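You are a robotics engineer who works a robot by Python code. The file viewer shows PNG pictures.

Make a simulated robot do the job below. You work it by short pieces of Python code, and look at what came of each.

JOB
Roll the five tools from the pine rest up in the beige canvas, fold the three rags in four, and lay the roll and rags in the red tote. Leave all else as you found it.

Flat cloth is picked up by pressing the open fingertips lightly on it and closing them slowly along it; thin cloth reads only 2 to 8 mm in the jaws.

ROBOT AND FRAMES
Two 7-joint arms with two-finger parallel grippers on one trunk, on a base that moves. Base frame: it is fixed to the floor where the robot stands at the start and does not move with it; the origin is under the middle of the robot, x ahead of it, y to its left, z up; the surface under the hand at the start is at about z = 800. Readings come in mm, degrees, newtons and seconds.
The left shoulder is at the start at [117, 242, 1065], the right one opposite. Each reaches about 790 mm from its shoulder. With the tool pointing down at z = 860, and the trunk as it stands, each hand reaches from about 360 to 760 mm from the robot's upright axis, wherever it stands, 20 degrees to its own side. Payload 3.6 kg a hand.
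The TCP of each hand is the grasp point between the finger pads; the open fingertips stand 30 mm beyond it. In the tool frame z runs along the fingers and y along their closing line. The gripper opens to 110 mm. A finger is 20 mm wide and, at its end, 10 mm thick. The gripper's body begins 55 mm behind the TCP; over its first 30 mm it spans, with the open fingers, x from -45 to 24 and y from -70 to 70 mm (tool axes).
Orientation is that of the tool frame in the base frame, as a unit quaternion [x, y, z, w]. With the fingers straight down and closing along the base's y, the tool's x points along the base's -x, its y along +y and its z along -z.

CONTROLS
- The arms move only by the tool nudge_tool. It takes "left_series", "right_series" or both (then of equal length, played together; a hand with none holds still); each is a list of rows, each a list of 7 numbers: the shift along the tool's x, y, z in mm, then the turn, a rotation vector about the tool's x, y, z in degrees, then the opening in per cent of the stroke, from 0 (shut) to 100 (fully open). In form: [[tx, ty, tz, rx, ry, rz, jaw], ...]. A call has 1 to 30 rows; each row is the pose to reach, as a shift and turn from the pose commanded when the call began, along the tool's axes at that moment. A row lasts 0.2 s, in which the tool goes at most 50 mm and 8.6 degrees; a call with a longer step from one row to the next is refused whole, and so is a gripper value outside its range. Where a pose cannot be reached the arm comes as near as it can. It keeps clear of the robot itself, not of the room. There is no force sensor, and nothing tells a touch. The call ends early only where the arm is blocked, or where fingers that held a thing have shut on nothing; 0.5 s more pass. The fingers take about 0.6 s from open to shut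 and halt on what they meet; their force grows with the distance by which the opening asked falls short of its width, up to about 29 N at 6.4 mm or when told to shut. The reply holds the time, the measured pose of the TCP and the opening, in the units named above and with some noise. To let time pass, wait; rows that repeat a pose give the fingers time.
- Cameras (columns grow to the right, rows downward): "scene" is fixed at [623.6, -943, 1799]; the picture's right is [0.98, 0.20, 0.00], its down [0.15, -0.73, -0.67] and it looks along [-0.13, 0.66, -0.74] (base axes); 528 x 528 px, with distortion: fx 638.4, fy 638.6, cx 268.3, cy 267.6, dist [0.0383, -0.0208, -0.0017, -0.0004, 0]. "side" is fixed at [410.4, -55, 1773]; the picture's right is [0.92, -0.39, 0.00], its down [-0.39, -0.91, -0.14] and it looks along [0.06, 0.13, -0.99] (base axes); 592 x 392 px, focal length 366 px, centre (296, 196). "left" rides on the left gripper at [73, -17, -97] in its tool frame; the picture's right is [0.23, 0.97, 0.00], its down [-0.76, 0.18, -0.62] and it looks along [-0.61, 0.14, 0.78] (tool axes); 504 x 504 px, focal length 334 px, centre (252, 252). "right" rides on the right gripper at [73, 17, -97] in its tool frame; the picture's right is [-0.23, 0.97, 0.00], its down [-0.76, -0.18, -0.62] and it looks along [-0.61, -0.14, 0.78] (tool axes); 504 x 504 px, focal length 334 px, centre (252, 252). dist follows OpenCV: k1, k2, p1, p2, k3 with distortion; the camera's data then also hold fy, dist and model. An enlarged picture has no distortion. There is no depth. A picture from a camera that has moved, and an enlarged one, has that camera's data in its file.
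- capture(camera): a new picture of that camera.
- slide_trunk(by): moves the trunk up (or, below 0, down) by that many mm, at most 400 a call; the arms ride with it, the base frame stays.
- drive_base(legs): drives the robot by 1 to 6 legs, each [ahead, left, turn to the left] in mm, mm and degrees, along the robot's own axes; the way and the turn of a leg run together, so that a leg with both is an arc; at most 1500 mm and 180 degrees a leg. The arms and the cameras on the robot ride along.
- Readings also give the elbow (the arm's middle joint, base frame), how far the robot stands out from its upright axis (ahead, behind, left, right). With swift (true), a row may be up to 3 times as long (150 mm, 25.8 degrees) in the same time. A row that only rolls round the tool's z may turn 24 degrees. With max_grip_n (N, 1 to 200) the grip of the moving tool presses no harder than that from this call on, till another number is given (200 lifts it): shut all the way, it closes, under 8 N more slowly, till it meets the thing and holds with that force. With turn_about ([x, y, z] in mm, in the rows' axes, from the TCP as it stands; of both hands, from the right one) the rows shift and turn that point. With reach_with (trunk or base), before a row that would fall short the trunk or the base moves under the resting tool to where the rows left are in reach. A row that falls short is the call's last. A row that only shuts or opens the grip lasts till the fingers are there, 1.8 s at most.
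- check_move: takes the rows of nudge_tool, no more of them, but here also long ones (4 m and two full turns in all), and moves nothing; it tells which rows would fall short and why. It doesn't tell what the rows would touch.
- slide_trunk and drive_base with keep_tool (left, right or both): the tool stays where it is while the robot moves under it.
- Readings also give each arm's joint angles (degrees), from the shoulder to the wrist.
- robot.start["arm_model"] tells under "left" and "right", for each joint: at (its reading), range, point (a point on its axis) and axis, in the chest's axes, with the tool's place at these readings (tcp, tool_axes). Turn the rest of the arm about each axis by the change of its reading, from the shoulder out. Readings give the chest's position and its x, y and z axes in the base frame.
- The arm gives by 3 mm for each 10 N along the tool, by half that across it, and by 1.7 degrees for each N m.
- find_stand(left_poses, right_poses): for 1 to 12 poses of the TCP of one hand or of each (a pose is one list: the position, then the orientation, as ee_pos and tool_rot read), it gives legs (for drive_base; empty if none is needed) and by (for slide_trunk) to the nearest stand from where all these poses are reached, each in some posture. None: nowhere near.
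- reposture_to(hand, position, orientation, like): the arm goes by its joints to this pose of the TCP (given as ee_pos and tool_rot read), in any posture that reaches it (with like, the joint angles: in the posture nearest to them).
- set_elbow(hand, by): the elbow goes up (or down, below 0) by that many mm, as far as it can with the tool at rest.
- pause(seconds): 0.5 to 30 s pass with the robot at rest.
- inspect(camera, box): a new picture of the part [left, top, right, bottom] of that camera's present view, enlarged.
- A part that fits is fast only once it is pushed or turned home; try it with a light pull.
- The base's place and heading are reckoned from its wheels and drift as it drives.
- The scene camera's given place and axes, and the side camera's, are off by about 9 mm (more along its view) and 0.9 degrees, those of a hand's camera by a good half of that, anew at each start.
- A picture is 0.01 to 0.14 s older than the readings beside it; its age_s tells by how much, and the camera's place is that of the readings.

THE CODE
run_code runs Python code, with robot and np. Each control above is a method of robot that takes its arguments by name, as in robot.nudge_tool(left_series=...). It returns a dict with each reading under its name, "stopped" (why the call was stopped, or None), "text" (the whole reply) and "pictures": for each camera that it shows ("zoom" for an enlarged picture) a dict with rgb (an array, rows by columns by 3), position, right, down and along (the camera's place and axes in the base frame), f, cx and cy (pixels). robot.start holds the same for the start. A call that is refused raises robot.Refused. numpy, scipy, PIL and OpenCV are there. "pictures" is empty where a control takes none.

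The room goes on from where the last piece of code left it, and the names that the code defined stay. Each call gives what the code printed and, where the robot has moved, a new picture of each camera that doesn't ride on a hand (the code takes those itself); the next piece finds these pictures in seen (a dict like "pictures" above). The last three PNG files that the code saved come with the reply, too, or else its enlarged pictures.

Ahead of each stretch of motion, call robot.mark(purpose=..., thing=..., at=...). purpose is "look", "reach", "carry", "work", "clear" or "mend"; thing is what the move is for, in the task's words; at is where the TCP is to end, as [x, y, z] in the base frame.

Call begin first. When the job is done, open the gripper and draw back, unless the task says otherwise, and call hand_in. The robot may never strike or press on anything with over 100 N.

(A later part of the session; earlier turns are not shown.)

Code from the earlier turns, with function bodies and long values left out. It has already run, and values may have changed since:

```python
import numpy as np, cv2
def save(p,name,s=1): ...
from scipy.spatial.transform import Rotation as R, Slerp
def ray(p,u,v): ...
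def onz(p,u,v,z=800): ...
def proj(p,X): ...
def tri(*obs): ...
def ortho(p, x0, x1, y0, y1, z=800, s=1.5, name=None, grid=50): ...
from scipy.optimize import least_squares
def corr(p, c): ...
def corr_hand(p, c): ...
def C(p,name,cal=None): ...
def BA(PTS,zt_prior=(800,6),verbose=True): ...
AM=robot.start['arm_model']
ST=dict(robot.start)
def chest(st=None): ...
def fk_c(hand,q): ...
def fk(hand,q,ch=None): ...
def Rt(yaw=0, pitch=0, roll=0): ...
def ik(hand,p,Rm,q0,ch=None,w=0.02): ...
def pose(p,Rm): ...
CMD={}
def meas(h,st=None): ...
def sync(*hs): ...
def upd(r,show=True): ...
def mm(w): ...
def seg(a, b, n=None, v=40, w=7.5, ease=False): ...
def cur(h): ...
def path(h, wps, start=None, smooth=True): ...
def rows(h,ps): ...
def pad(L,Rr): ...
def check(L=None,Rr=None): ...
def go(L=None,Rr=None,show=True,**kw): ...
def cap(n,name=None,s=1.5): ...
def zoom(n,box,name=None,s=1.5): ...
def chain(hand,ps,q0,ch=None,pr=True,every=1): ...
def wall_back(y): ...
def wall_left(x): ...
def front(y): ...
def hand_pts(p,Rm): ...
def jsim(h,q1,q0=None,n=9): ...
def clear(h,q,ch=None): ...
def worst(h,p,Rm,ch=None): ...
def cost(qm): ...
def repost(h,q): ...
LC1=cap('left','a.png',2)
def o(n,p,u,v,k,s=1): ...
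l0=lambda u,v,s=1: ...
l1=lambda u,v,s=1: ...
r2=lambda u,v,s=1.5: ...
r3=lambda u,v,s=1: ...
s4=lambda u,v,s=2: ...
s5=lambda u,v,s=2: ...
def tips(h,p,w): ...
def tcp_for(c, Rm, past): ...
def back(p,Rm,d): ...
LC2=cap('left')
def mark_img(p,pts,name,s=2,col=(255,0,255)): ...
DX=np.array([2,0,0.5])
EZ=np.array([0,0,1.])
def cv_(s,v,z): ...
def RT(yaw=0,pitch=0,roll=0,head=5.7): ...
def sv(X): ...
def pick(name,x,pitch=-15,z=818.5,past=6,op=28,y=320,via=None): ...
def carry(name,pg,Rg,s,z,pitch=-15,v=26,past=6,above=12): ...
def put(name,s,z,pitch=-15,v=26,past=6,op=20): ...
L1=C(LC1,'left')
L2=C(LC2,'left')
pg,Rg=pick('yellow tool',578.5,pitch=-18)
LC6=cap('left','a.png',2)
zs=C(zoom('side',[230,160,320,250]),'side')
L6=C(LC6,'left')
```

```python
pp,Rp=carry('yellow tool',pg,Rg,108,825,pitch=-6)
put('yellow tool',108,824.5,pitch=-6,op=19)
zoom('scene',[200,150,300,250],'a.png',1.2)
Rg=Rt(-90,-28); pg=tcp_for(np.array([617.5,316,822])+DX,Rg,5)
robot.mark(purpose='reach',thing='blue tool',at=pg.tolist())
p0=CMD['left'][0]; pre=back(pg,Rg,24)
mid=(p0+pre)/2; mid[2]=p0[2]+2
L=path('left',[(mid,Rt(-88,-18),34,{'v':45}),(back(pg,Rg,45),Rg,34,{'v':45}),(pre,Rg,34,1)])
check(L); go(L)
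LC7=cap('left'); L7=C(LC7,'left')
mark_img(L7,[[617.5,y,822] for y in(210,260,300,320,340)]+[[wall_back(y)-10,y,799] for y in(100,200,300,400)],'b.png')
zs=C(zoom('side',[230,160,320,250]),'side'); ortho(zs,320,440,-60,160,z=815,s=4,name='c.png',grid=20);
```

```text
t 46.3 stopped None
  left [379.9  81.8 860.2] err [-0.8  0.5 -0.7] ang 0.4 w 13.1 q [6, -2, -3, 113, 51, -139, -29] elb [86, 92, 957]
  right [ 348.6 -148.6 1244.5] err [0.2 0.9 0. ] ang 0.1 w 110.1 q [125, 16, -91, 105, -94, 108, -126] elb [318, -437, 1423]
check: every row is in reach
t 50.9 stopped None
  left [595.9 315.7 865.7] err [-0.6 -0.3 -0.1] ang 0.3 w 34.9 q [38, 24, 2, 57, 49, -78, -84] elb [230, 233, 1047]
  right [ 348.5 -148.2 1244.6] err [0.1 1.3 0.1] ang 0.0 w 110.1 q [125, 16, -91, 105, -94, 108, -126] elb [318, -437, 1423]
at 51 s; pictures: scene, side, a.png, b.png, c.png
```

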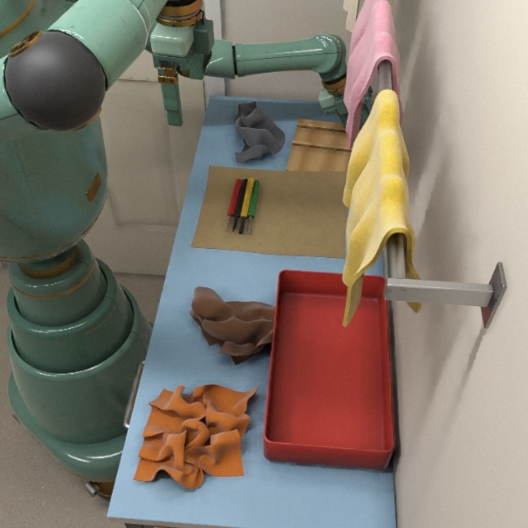

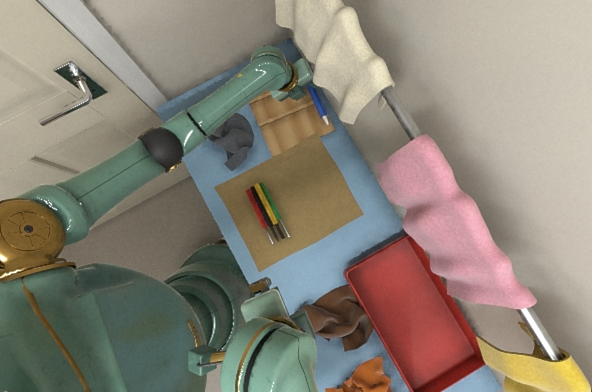

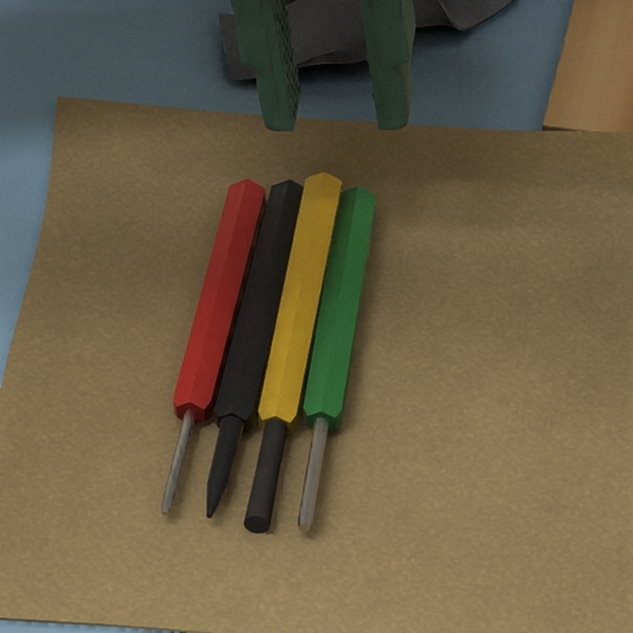

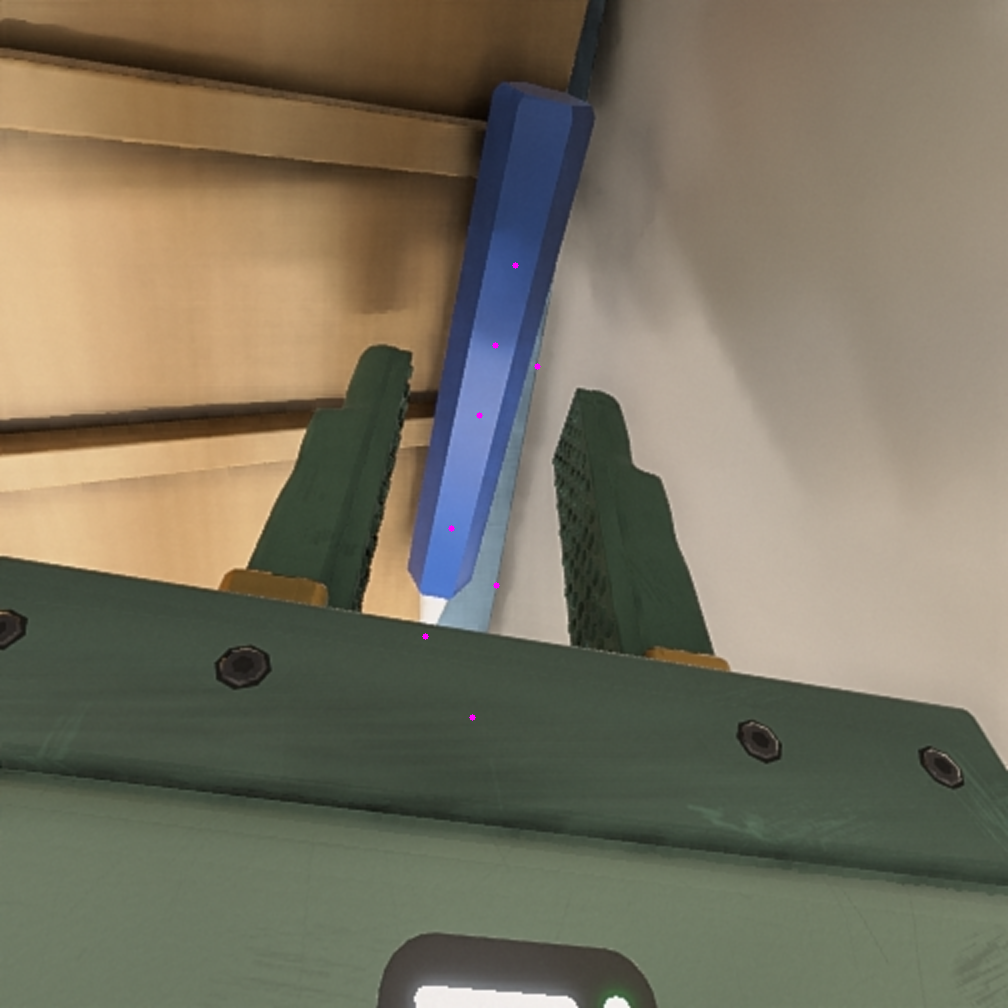

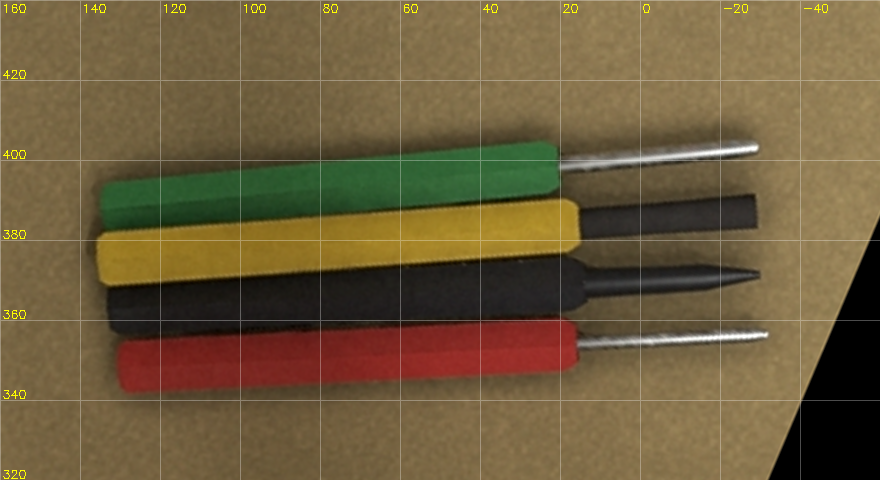

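```python
go(path('left',[(pg+[-.5,0,0],Rg,32,2)],smooth=False),show=False)
go(path('left',[(None,None,0,1)]),max_grip_n=12)
assert ST['left_gripper_width']>12
Rp=RT(-90,-12); pp=tcp_for(cv_(99,22,828),Rp,5)
robot.mark(purpose='carry',thing='blue tool',at=pp.tolist())
m=(pg+pp)/2+[15,15,0]; m[2]=pp[2]+48
go(path('left',[(pg+[-16,-4,32],Rg,0,2),(m,R.concatenate([Rg,Rp]).mean(),0,{'v':45}),(pp+[0,8,36],Rp,0,{'v':45}),(pp+[0,0,10],Rp,0,1)]))
cap('left','a.png',1.5); zoom('scene',[200,150,300,250],'b.png',1.2);
```

```text
t 52.9 stopped None
  left [607.8 315.2 844.8] err [ 0.5 -0.8  0.2] ang 0.4 w 17.6 q [42, 24, 0, 47, 47, -70, -90] elb [246, 228, 1058]
  right [ 348.6 -148.4 1244.6] err [0.2 1.1 0.1] ang 0.0 w 110.1 q [125, 16, -91, 105, -94, 108, -126] elb [318, -437, 1423]
t 55.8 stopped None
  left [368.3  76.5 862.2] err [-1.2  0.3 -0.3] ang 0.4 w 17.6 q [1, 1, -6, 119, 44, -129, -33] elb [56, 103, 955]
  right [ 348.8 -148.3 1244.5] err [0.4 1.2 0. ] ang 0.0 w 110.1 q [125, 16, -91, 105, -94, 108, -126] elb [318, -437, 1423]
at 56 s; pictures: scene, side, a.png, b.png
```

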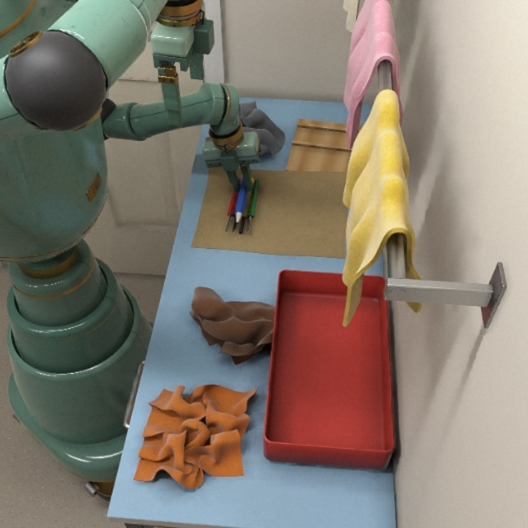

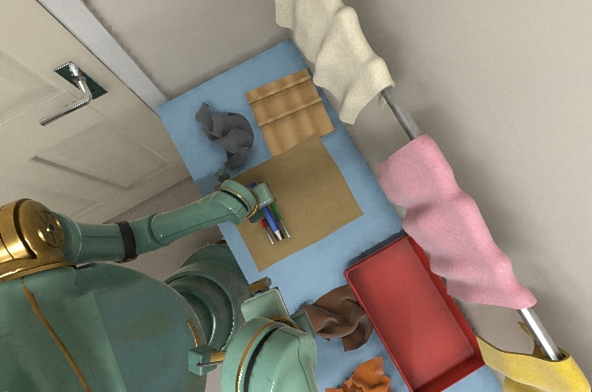

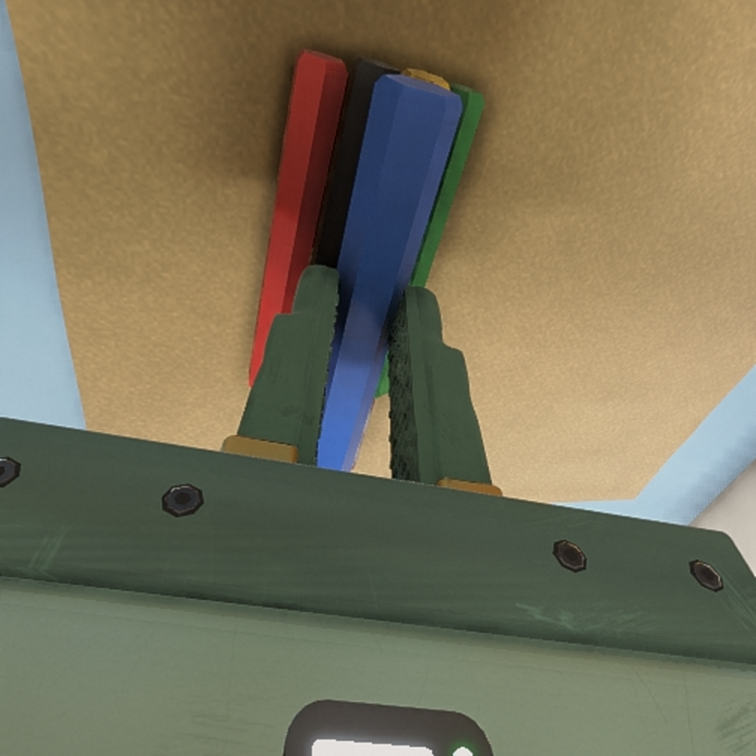

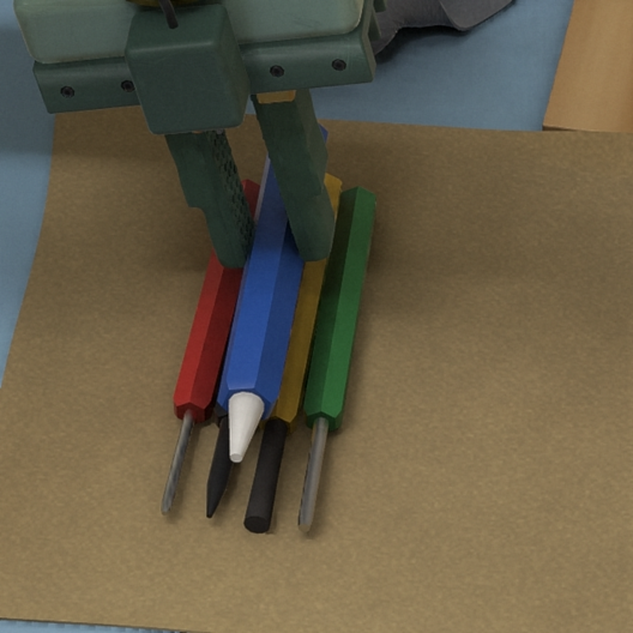

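```python
pp=tcp_for(cv_(98.5,22,824.5),Rp,5)
go(path('left',[(pp,Rp,0,1)],smooth=False),show=False)
robot.mark(purpose='clear',thing='blue tool',at=cv_(40,40,890).tolist())
go(path('left',[(pp,Rp,24,2),(pp+[-5,0,22],Rp,28,1),(cv_(50,30,890),RT(-90,-10),40,2)],smooth=False))
cap('left','a.png',1.5); zoom('scene',[200,150,300,250],'b.png',1.2)
def swivel_ik(h,p,Rm,sw,q0,ch):
    c,Rc=ch; sh=c+Rc@np.array(AM[h]['point'][1]); w=p-190*Rm.apply([0,0,1]); n=(w-sh)/np.linalg.norm(w-sh)
    dn=-EZ+n*n[2]; dn/=np.linalg.norm(dn); out=np.cross(dn,n)*(1 if h=='right' else -1)
    if out[1]*(1 if h=='left' else -1)<0: out=-out
    want=np.cos(np.radians(sw))*dn+np.sin(np.radians(sw))*out; side=np.cross(n,want)
    rg=np.array(AM[h]['range'],float)
    def f(q):
        pp,RR,pts=fk(h,q,ch); e=pts[3]-sh
        return np.r_[pp-p,200*(R.from_matrix(RR)*Rm.inv()).as_rotvec(),20*np.arctan2(e@side,e@want),.002*(q-q0)]
    s=least_squares(f,np.clip(q0,rg[:,0]+3,rg[:,1]-3),bounds=(rg[:,0]+2,rg[:,1]-2))
    return s.x,np.linalg.norm(s.fun[:6])
c0,Rc0=chest(); chA=(c0+[0,75,0],Rc0)
for sw in(35,60):
  for h,v,yaw,q0 in(('left',65,-90,[20,40,-30,110,20,-110,-20]),('right',-65,90,[20,40,30,110,-20,110,20])):
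    for s_,z,pit in((10,830,0),(120,855,30),(100,835,-40),(120,835,45)):
        Rm=RT(yaw,pit); q,e=swivel_ik(h,cv_(s_,v,z),Rm,sw,np.array(q0,float),chA); pts=fk(h,q,chA)[2]
        print(sw,h,s_,pit,'e%.0f'%e,q.round().astype(int),pts[3].round())
```

```text
t 58.1 stopped None
  left [323.6  80.3 889.8] err [-1.5  0.5 -0.2] ang 0.5 w 40.6 q [-5, -4, -3, 130, 50, -142, -29] elb [26, 80, 956]
  right [ 348.6 -148.5 1244.3] err [ 0.2  1.  -0.2] ang 0.0 w 110.1 q [125, 16, -91, 105, -94, 108, -126] elb [318, -437, 1423]
35 left 10 0 e0 [   6   30  -39  121   69 -127    9] [ 80. 315. 988.]
35 left 120 30 e0 [  37   19  -38   78  125 -162   24] [ 228.  262. 1024.]
35 left 100 -40 e0 [  2  31 -44 119  11 -85  -5] [ 56. 322. 990.]
35 left 120 45 e1 [  45   14  -46   53  134 -162   16] [ 264.  234. 1047.]
35 right 10 0 e1 [  55    5  -96   94 -162  102  146] [ 290. -305. 1064.]
35 right 120 30 e5 [ 51 -21 -39  34 162 136  75] [ 273. -176. 1088.]
35 right 100 -40 e109 [ -18  -21  -14   92 -162   20   45] [ -34. -188.  991.]
35 right 120 45 e170 [  95   -8 -142   92  -93   29 -170] [ 359. -246. 1248.]
60 left 10 0 e0 [  27   43  -65  121   72 -110   18] [ 154.  369. 1043.]
60 left 120 30 e0 [  47   27  -59   78  120 -134    8] [ 255.  299. 1065.]
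60 left 100 -40 e0 [ 24  43 -71 119  18 -91  20] [ 138.  369. 1036.]
60 left 120 45 e0 [  51   18  -61   53  133 -145    4] [ 278.  251. 1066.]
60 right 10 0 e0 [  55    5  -96   94 -162  102  146] [ 291. -305. 1065.]
60 right 120 30 e5 [ 52 -21 -39  34 162 136  74] [ 274. -176. 1089.]
60 right 100 -40 e109 [ -18  -21  -14   92 -162   20   45] [ -34. -188.  990.]
60 right 120 45 e170 [  96   -8 -142   92  -93   28 -170] [ 358. -242. 1250.]
at 59 s; pictures: scene, side, a.png, b.png
```

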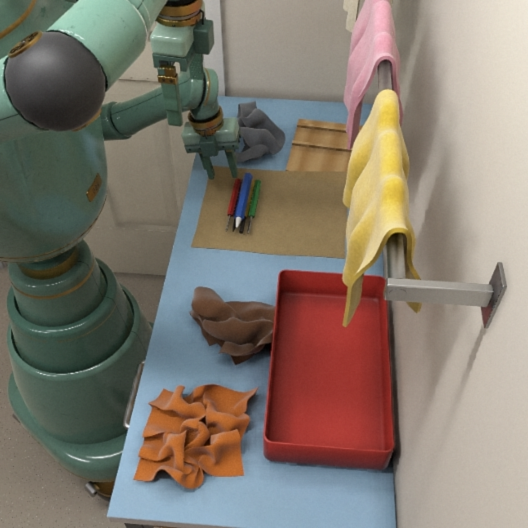

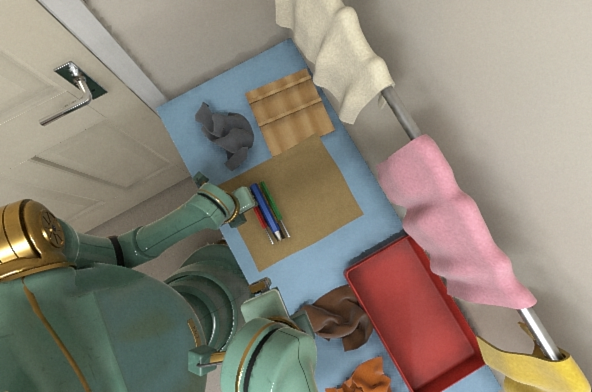

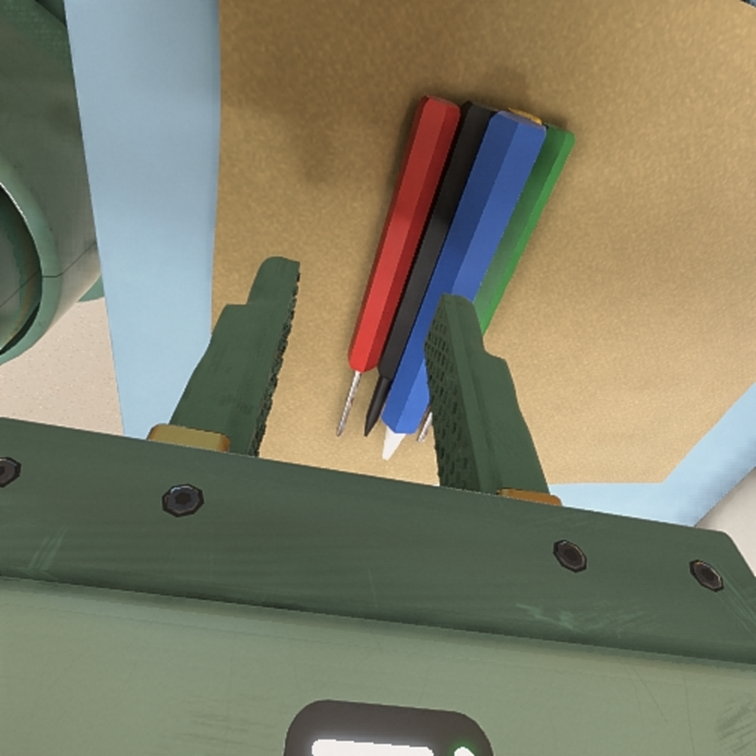

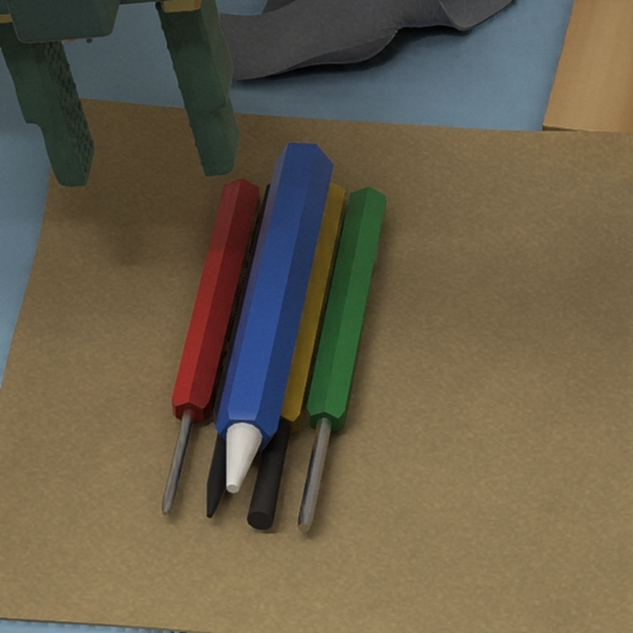

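```python
import itertools
def sols(h,p,Rm,sw,ch):
    out=[]
    for q5,q6,q7 in itertools.product((-90,90),(-110,110),(-100,0,100)):
        q,e=swivel_ik(h,p,Rm,sw,np.array([25,35,-55,110,q5,q6,q7],float),ch)
        if e<2 and not any(np.abs(q-x).max()<5 for x in out): out.append(q)
    return out
for h,v,yaw in(('right',-65,90),('left',65,-90)):
    for s_,z,pit in((10,830,0),(120,855,25)):
        for q in sols(h,cv_(s_,v,z),RT(yaw,pit),55,chA): print(h,s_,pit,q.round().astype(int),fk(h,q,chA)[2][3].round())
```

```text
right 10 0 [  48    5  -88   94   79 -110   28] [ 266. -306. 1039.]
right 10 0 [  55    5  -96   94 -162  102  146] [ 291. -305. 1065.]
right 10 0 [ 32   2 -71  94 162 126 114] [ 202. -291.  993.]
right 120 25 [  59  -13  -74   41  108 -118   -3] [ 299. -210. 1101.]
right 120 25 [  59  -13  -74   41 -152  118   97] [ 299. -210. 1101.]
left 10 0 [  22   41  -59  121   72 -113   16] [ 138.  362. 1031.]
left 10 0 [  9  32 -43 121 162 125 103] [ 90. 325. 995.]
left 120 25 [  44   29  -57   83 -162  132   92] [ 244.  306. 1058.]
left 120 25 [  43   28  -54   83  114 -135    9] [ 240.  302. 1052.]
left 120 25 [ 34  20 -38  83 162 156  65] [ 218.  268. 1020.]
at 59 s; pictures: none, as the robot has not moved
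```

```python
robot.mark(purpose='reach',thing='near edge of the beige canvas',at=cv_(10,65,830).tolist())
r=robot.drive_base(legs=[[0,35,5.5]]); upd(r,False); sync(); print(r['text'])
ch=chest()
for h,v,yaw,rl in(('left',62,-90,0),('right',-62,90,8)):
    for s_,z,pit in((10,830,0),(120,855,25)):
        q,e=swivel_ik(h,cv_(s_,v,z),RT(yaw,pit,rl),45,np.array([25,20,-55,110,70,-115,15.]),ch);print(h,s_,pit,'e%.0f'%e,q.round().astype(int),fk(h,q)[2][3].round())
QR,e=swivel_ik('right',cv_(15,-70,900),RT(90,0,8),50,np.array([35,10,-70,105,75,-115,20.]),ch); print(QR,e)
jsim('right',QR,n=11)
```

```text
t: 60.6
left_ee_pos: [298.9, 147.6, 889.1]
left_tool_rot: [0.631, 0.77, 0.068, 0.058]
left_gripper_width: 40.6
left_joint angles: [-4.4, 1.0, -6.1, 129.9, 54.3, -143.2, -22.9]
left_elbow: [3.1, 141.0, 955.0]
right_ee_pos: [345.7, -77.2, 1244.3]
right_tool_rot: [-0.054, 0.999, 0.003, -0.001]
right_gripper_width: 110.1
right_joint angles: [125.2, 15.9, -91.2, 105.1, -94.4, 108.1, -126.2]
right_elbow: [344.1, -369.1, 1422.9]
trunk travel left (down, up): [-383.0, 381.0]
robot x, y, heading: [-0.0, -106.3, 5.9]
stands out: [410.0, 280.0, 320.0, 350.0]
chest position: [29.3, -99.7, 1269.2]
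chest axes: [[0.9912, 0.1025, -0.0838], [-0.103, 0.9947, -0.0016], [0.0832, 0.0102, 0.9965]]
left 10 0 e0 [  15   35  -46  118   73 -121    4] [  74.  308. 1006.]
left 120 25 e0 [  42   20  -46   76  113 -147    7] [ 210.  250. 1040.]
right 10 0 e0 [  40    7  -79   95   71 -106   24] [ 259. -329. 1016.]
right 120 25 e0 [  55   -9  -63   46  102 -115   -5] [ 307. -240. 1083.]
[  47.6    8.7  -77.7  105.4   84.7 -116.9   35.5] 4.3387346021716816e-05
[ 345.5  -77.5 1244.8] elb [ 344.1 -367.7 1423.6] wr [ 345.9  -78.4 1434.8] table clr 411
[ 304.9  -19.4 1224.7] elb [ 362.5 -361.9 1387.2] wr [ 359.5  -72.7 1398.8] table clr 374
[ 271.6   35.9 1235.6] elb [ 375.9 -356.7 1348.5] wr [ 368.9  -67.6 1361.8] table clr 382
[ 267.8   82.4 1264.1] elb [ 384.1 -352.  1308.2] wr [ 374.1  -63.2 1324.5] table clr 424
[ 301.1  115.6 1283.6] elb [ 386.8 -347.9 1267. ] wr [ 375.1  -59.4 1287.2] table clr 421
[ 357.9  132.4 1268.9] elb [ 384.  -344.4 1225.7] wr [ 372.   -56.3 1250.5] table clr 377
[ 411.   130.7 1210.8] elb [ 375.7 -341.5 1185. ] wr [ 365.1  -53.7 1214.6] table clr 330
[ 433.9  110.4 1121. ] elb [ 362.1 -339.1 1145.7] wr [ 354.4  -51.8 1180.2] table clr 246
[ 415.6   73.9 1024.9] elb [ 343.3 -337.3 1108.5] wr [ 340.3  -50.5 1147.4] table clr 156
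[364.2  26.6 947.6] elb [ 319.7 -335.9 1074.1] wr [ 323.   -49.7 1116.7] table clr 95
[300.2 -23.2 900. ] elb [ 291.6 -335.1 1043.1] wr [ 302.7  -49.4 1088.2] table clr 66
at 61 s; pictures: scene, side
```

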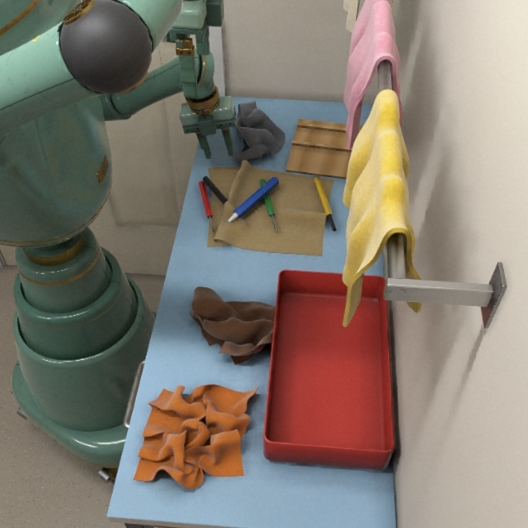

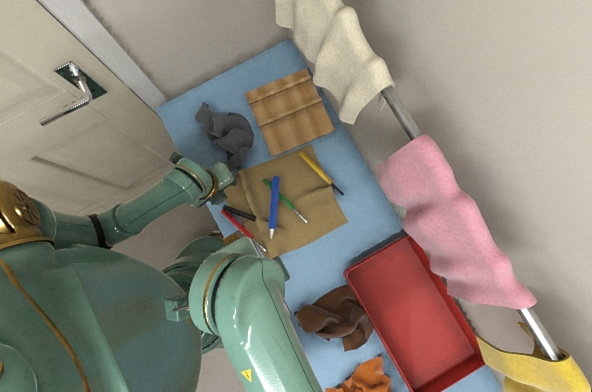

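```python
zoom('scene',[180,140,350,270],'a.png',2); zoom('side',[195,130,365,275],'b.png',1.8); cap('left','c.png',1.8);
```

```text
at 61 s; pictures: a.png, b.png, c.png
```

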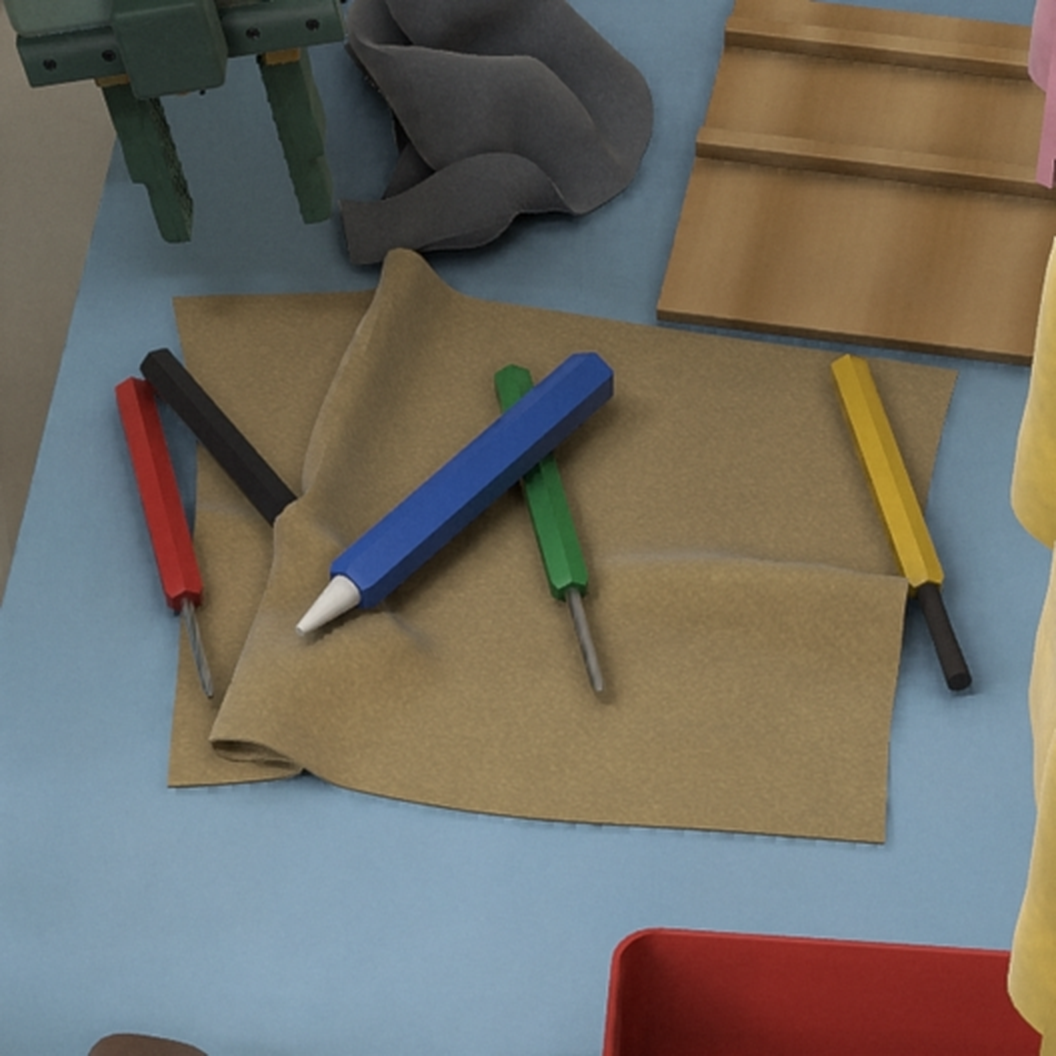

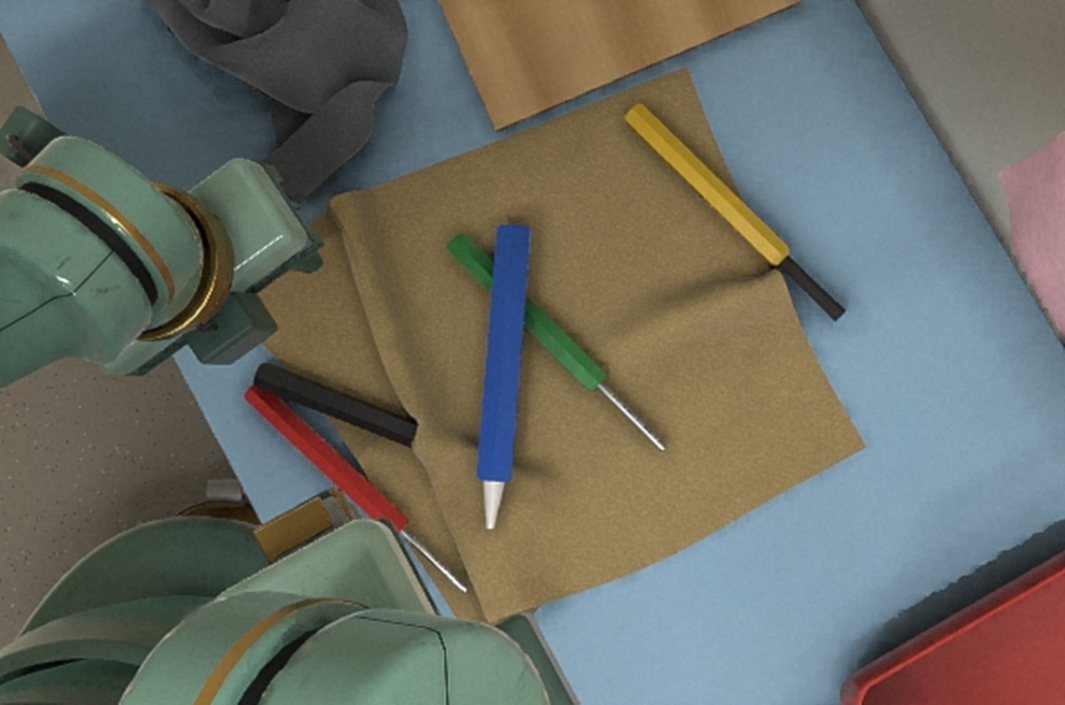

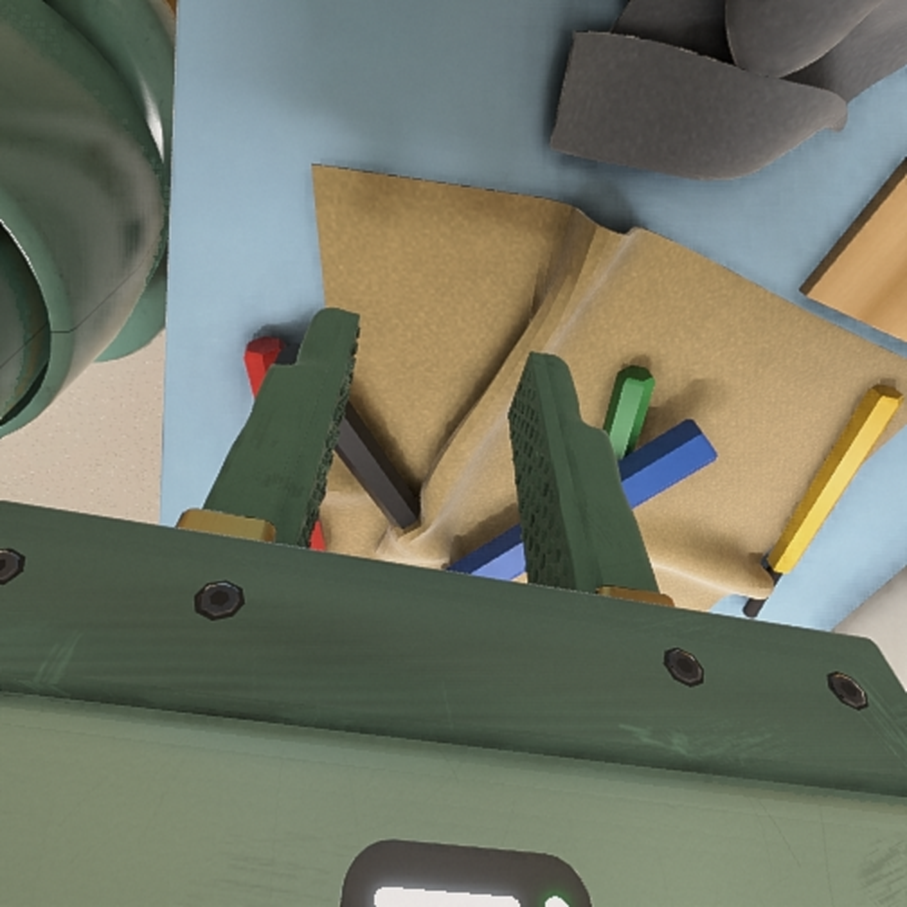

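```python
ZS=zoom('scene',[180,140,350,270]); ZD=zoom('side',[195,130,365,275]); LC8=cap('left')
zs=C(ZS,'scene'); zd=C(ZD,'side'); L8=C(LC8,'left')
def T2(a,b,c=None):
    ob=[(zs,a[0]/2,a[1]/2),(zd,b[0]/1.8,b[1]/1.8)]
    X,e=tri(*ob); s_='%s e%.1f'%(X,e[0])
    if c: s_+=' left-cam at same z: %s'%onz(L8,c[0]/1.8,c[1]/1.8,X[2])
    return s_
print('rest corner',T2((657,312),(497,129),(801,292)))
print('near-left',T2((174,297),(259,291),(313,164)))
print('far-left',T2((956,373),(687,69)));print('far-right',T2((884,842),(864,447)))
print('red',T2((130,388),(254,394),(263,347)),T2((210,695),(465,590)))
print('black',T2((155,360),(259,375)),T2((285,512),(413,432)))
print('blue',T2((593,368),(513,227)),T2((301,631),(491,527)))
print('green',T2((512,375),(455,241),(636,378)),T2((599,690),(663,449)))
print('yellow',T2((847,363),(633,111)),T2((960,682),(840,315)))
ortho(zd,200,680,-160,240,z=806,s=2.2,name='a.png',grid=20)
ortho(zs,200,680,-160,240,z=806,s=2.2,name='b.png',grid=20)
zoom('scene',[205,185,265,255],'c.png',1.8);
```

```text
rest corner [445.6 190.4 802.6] e0.5 left-cam at same z: [442.9 190.  802.6]
near-left [279.4 151.4 815.7] e10.7 left-cam at same z: [263.6 169.5 815.7]
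far-left [559.7 181.7 798.9] e0.2
far-right [564.6 -54.7 798.4] e0.0
red [264.8 102.4 811.2] e1.0 left-cam at same z: [264.7 110.  811.2] [330.9 -41.4 809.6] e1.1
black [272.7 109.7 819.8] e0.7 [336.7  48.7 812.2] e1.8
blue [431.8 130.5 824.7] e0.5 [357.4 -16.  820.5] e1.1
green [399.7 139.1 808.2] e0.2 left-cam at same z: [398.1 139.1 808.2] [460.4 -12.8 808.4] e0.6
yellow [520.2 168.7 808.6] e0.1 [581.1  17.5 805.1] e0.1
at 61 s; pictures: a.png, b.png, c.png
```

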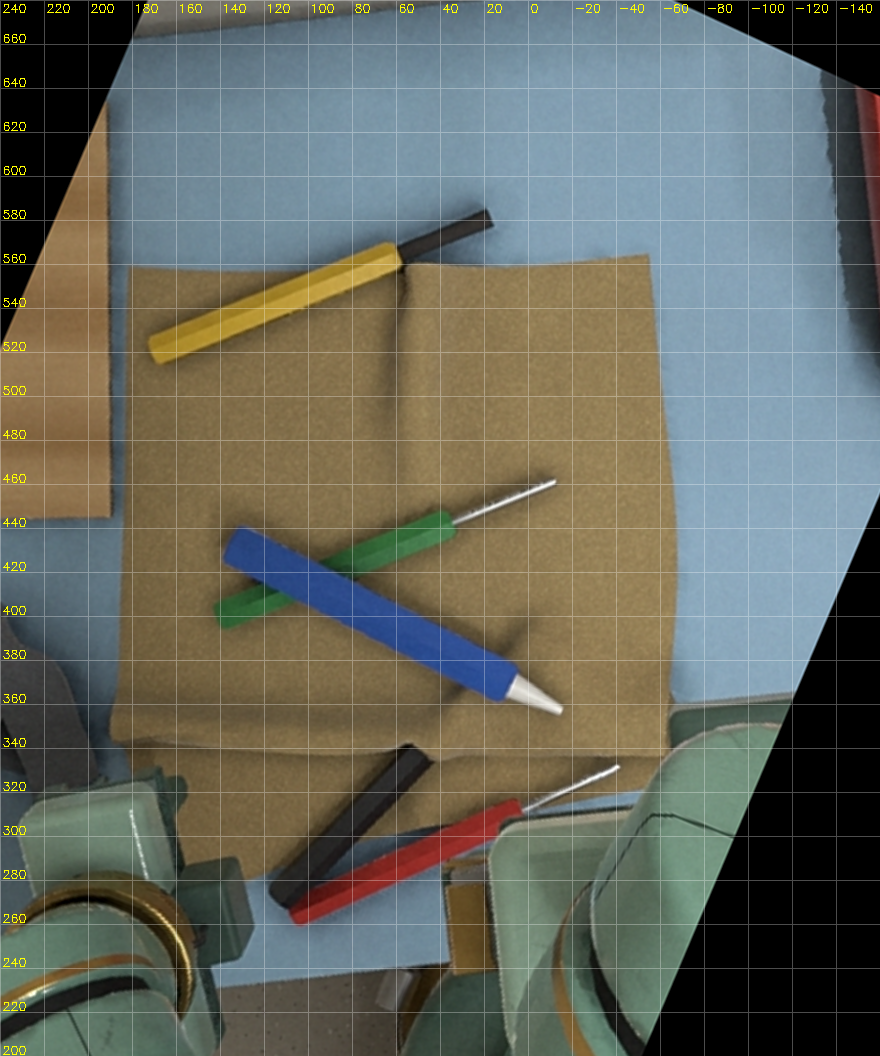

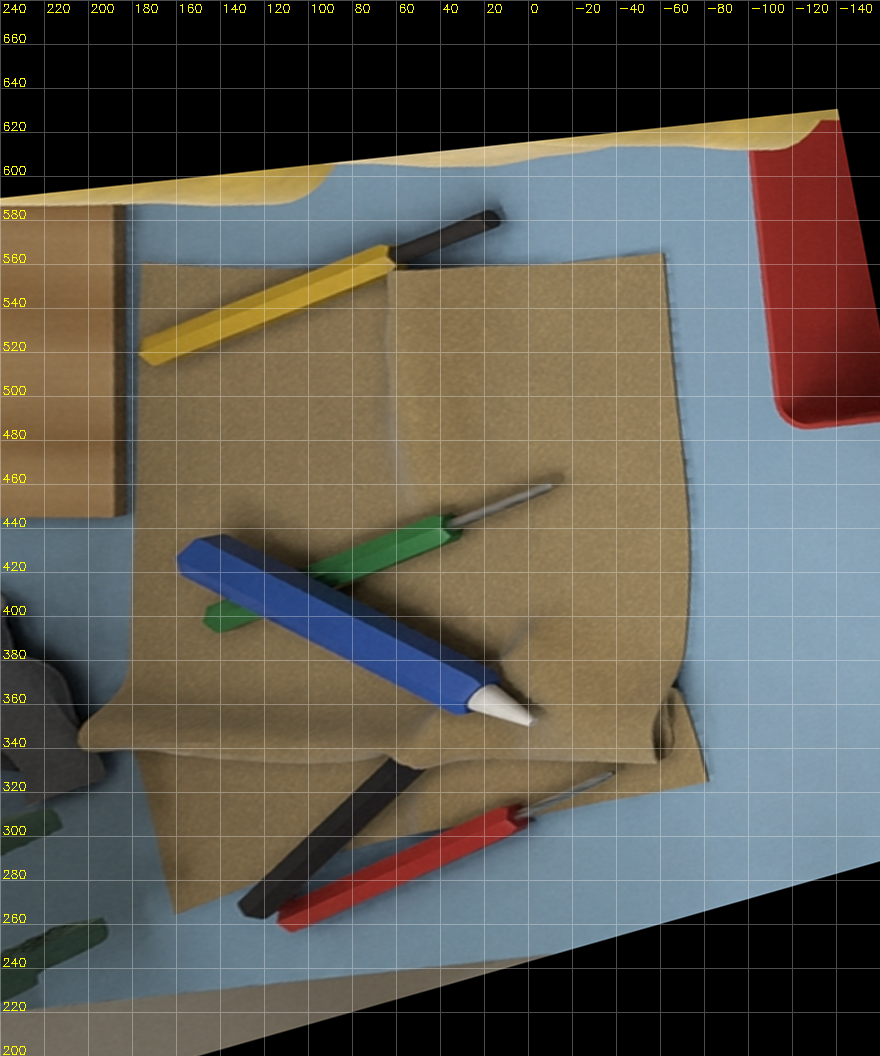

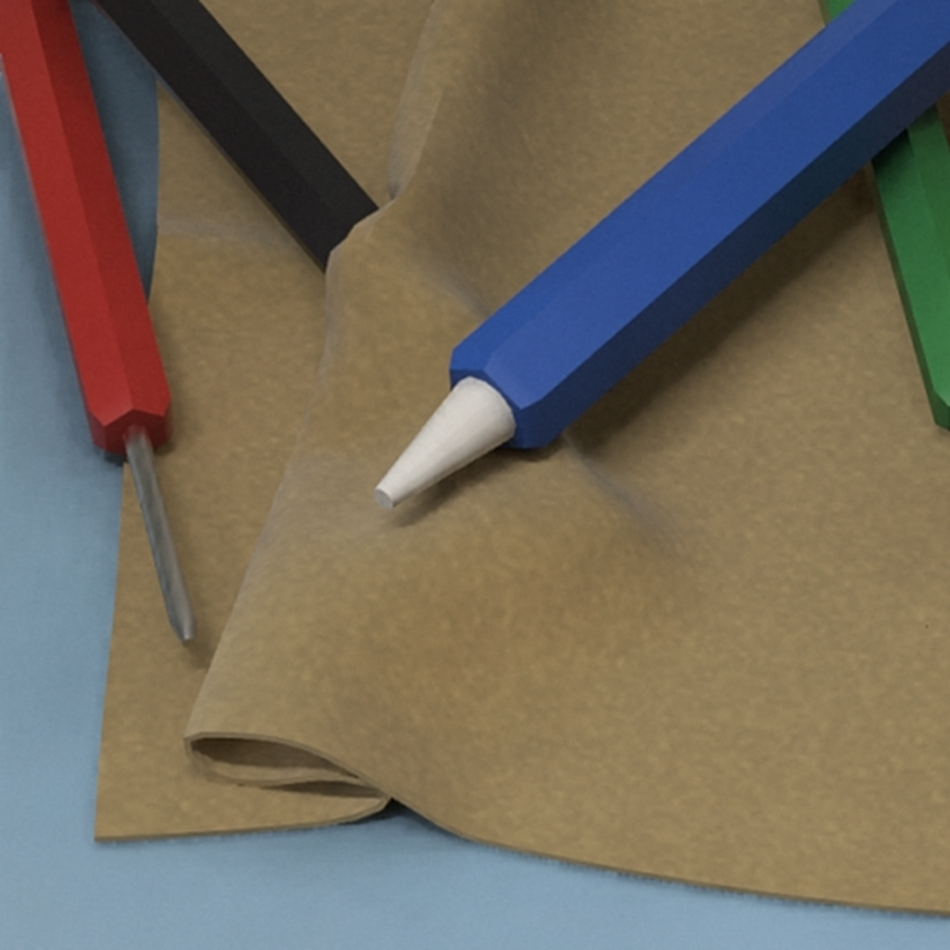

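```python
def RH(head,pitch=0,roll=0,yaw=-90): return RT(yaw,pitch,roll,head)
def along(butt,tip,d):
    b=np.array(butt,float);t=np.array(tip,float);u=(t-b)/np.linalg.norm(t-b)
    return b+d*u, np.degrees(np.arctan2(u[0],-u[1]))
def reach_tool(name,c,head,pitch=-6,past=4,op=32,pre=22,hgt=48,purpose='mend'):
    Rg=RH(head,pitch); pg=tcp_for(c,Rg,past)
    robot.mark(purpose=purpose,thing=name,at=pg.tolist())
    p0=CMD['left'][0]; pr=back(pg,Rg,pre); top=back(pg,Rg,hgt-6)
    mid=(p0+top)/2; mid[2]=max(p0[2],top[2]+4)
    L=path('left',[(mid,R.concatenate([CMD['left'][1],Rg]).mean(),op,{'v':45}),(top,Rg,op,{'v':45}),(pr,Rg,op,1)])
    go(L); return pg,Rg
def grip(pg,Rg,op=30,f=10):
    go(path('left',[(pg,Rg,op,2)],smooth=False),show=False)
    go(path('left',[(None,None,0,1)]),max_grip_n=f)
c,hd=along([431.8,130.5,824.7],[357.4,-16,820.5],68);print(c,hd)
pg,Rg=reach_tool('blue tool',c,hd,pitch=-10,op=36)
p=C(cap('left'),'left'); mark_img(p,[along([431.8,130.5,824.7],[357.4,-16,820.5],d)[0] for d in(0,30,68,100,164)],'a.png')
```

```text
[401.   69.9 823. ] -26.923729923464318
t 62.6 stopped None
  left [394.   72.  870.8] err [ 0.4 -1.7  0.6] ang 0.2 w 36.5 q [15, 6, -22, 108, 59, -132, -50] elb [103, 171, 966]
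  right [ 346.5  -79.5 1244.8] err [ 0.8 -2.3  0.5] ang 0.0 w 110.1 q [125, 16, -91, 105, -94, 108, -126] elb [344, -370, 1423]
at 63 s; pictures: scene, side, a.png
```

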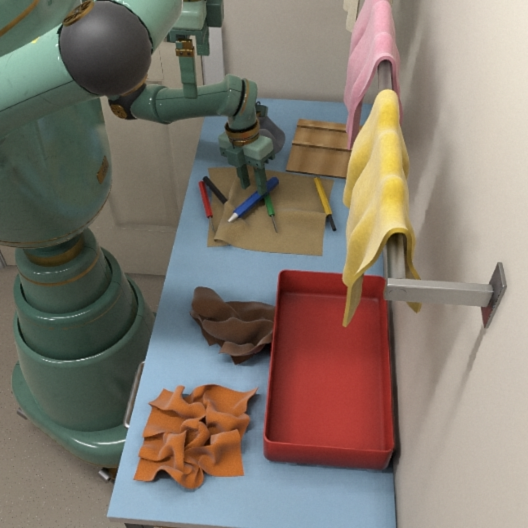

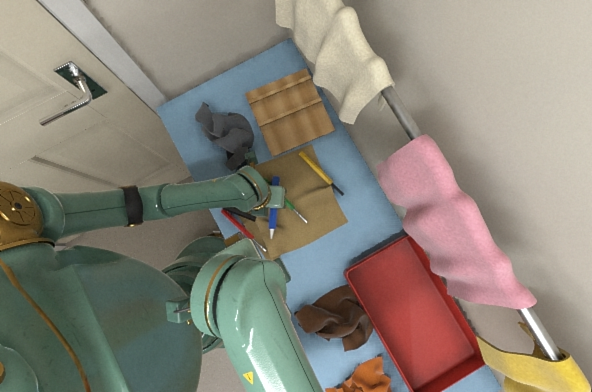

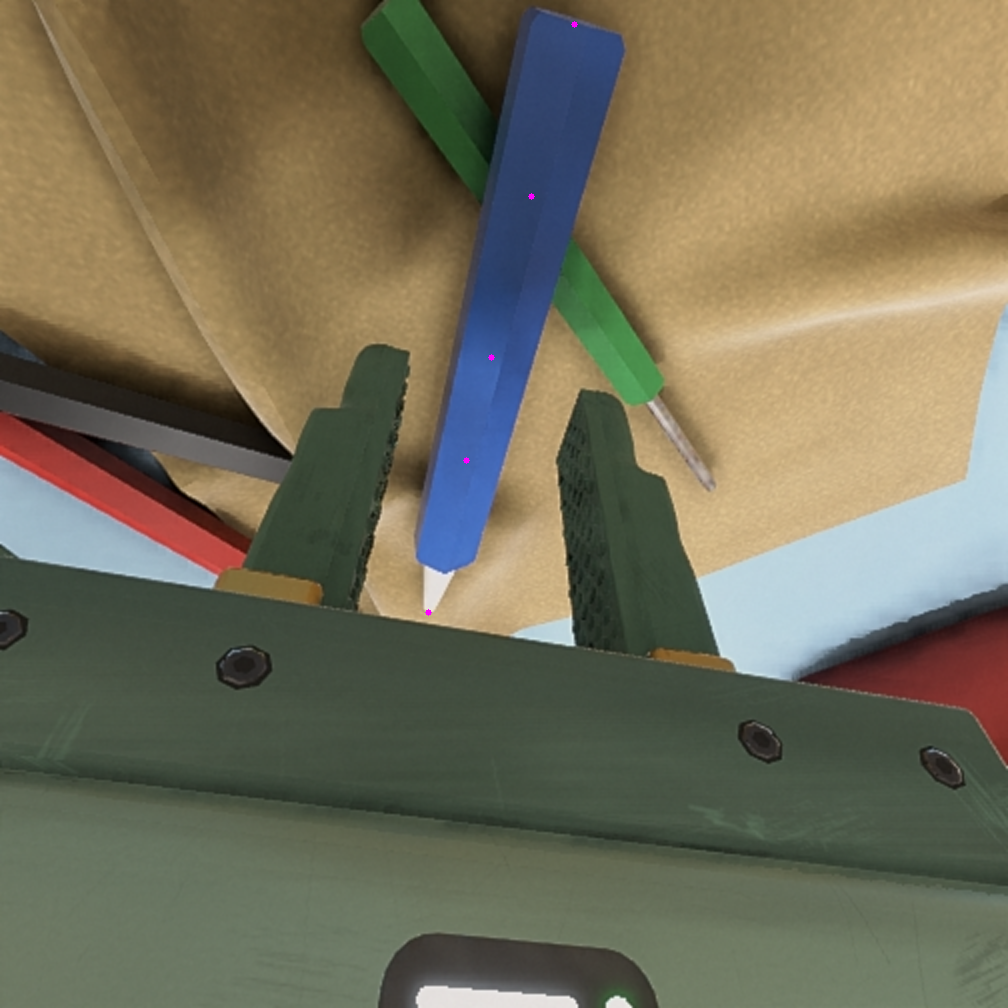

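```python
sync()
grip(pg+[1,-1,0],Rg,32)
assert ST['left_gripper_width']>14
def move_tool(name,pg,Rg,c,head=1.2,pitch=-10,past=4,lift=28,op=None,purpose='mend'):
    Rp=RH(head,pitch); pp=tcp_for(c,Rp,past)
    robot.mark(purpose=purpose,thing=name,at=pp.tolist())
    zt_=max(pg[2],pp[2])+lift; a=pg.copy();a[2]=zt_-4; b=pp.copy(); b[2]=zt_-4
    L=path('left',[(a,Rg,0,2),(b,Rp,0,{'v':40,'w':8}),(pp+[0,0,8],Rp,0,1)])
    L+=path('left',[(pp,Rp,0,1)],start=L[-1],smooth=False)
    go(L,show=False)
    w=ST['left_gripper_width']; op=op or w+7
    go(path('left',[(pp,Rp,op,2),(back(pp,Rp,26),Rp,op+3,1)],smooth=False),show=False)
move_tool('blue tool',pg,Rg,[490,78,813],pitch=-10)
c,hd=along([399.7,139.1,808.2],[460.4,-12.8,808.4],60);print(c,hd)
pg,Rg=reach_tool('green tool',c,hd,pitch=-5,op=30,hgt=40)
p=C(cap('left'),'left'); mark_img(p,[along([399.7,139.1,808.2],[460.4,-12.8,808.4],d)[0] for d in(0,30,60,100,164)],'a.png')
zoom('scene',[180,140,350,270],'b.png',1.5);
```

```text
t 65.0 stopped None
  left [398.2  71.6 848.3] err [ 0.2  0.7 -0.3] ang 0.1 w 19.8 q [15, 8, -24, 103, 56, -124, -53] elb [102, 179, 967]
  right [ 346.6  -79.4 1244.7] err [ 0.1  0.1 -0.1] ang 0.0 w 110.1 q [125, 16, -91, 105, -94, 108, -126] elb [344, -370, 1423]
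[422.   83.4 808.3] 21.78189679116575
t 69.9 stopped None
  left [417.3  82.6 855.8] err [-0.8  0.8 -0.3] ang 0.2 w 29.8 q [18, -5, -14, 97, 46, -135, -10] elb [125, 116, 971]
  right [ 346.6  -79.3 1244.6] err [ 0.1  0.2 -0.2] ang 0.1 w 110.1 q [125, 16, -91, 105, -94, 108, -126] elb [344, -370, 1423]
at 70 s; pictures: scene, side, a.png, b.png
```

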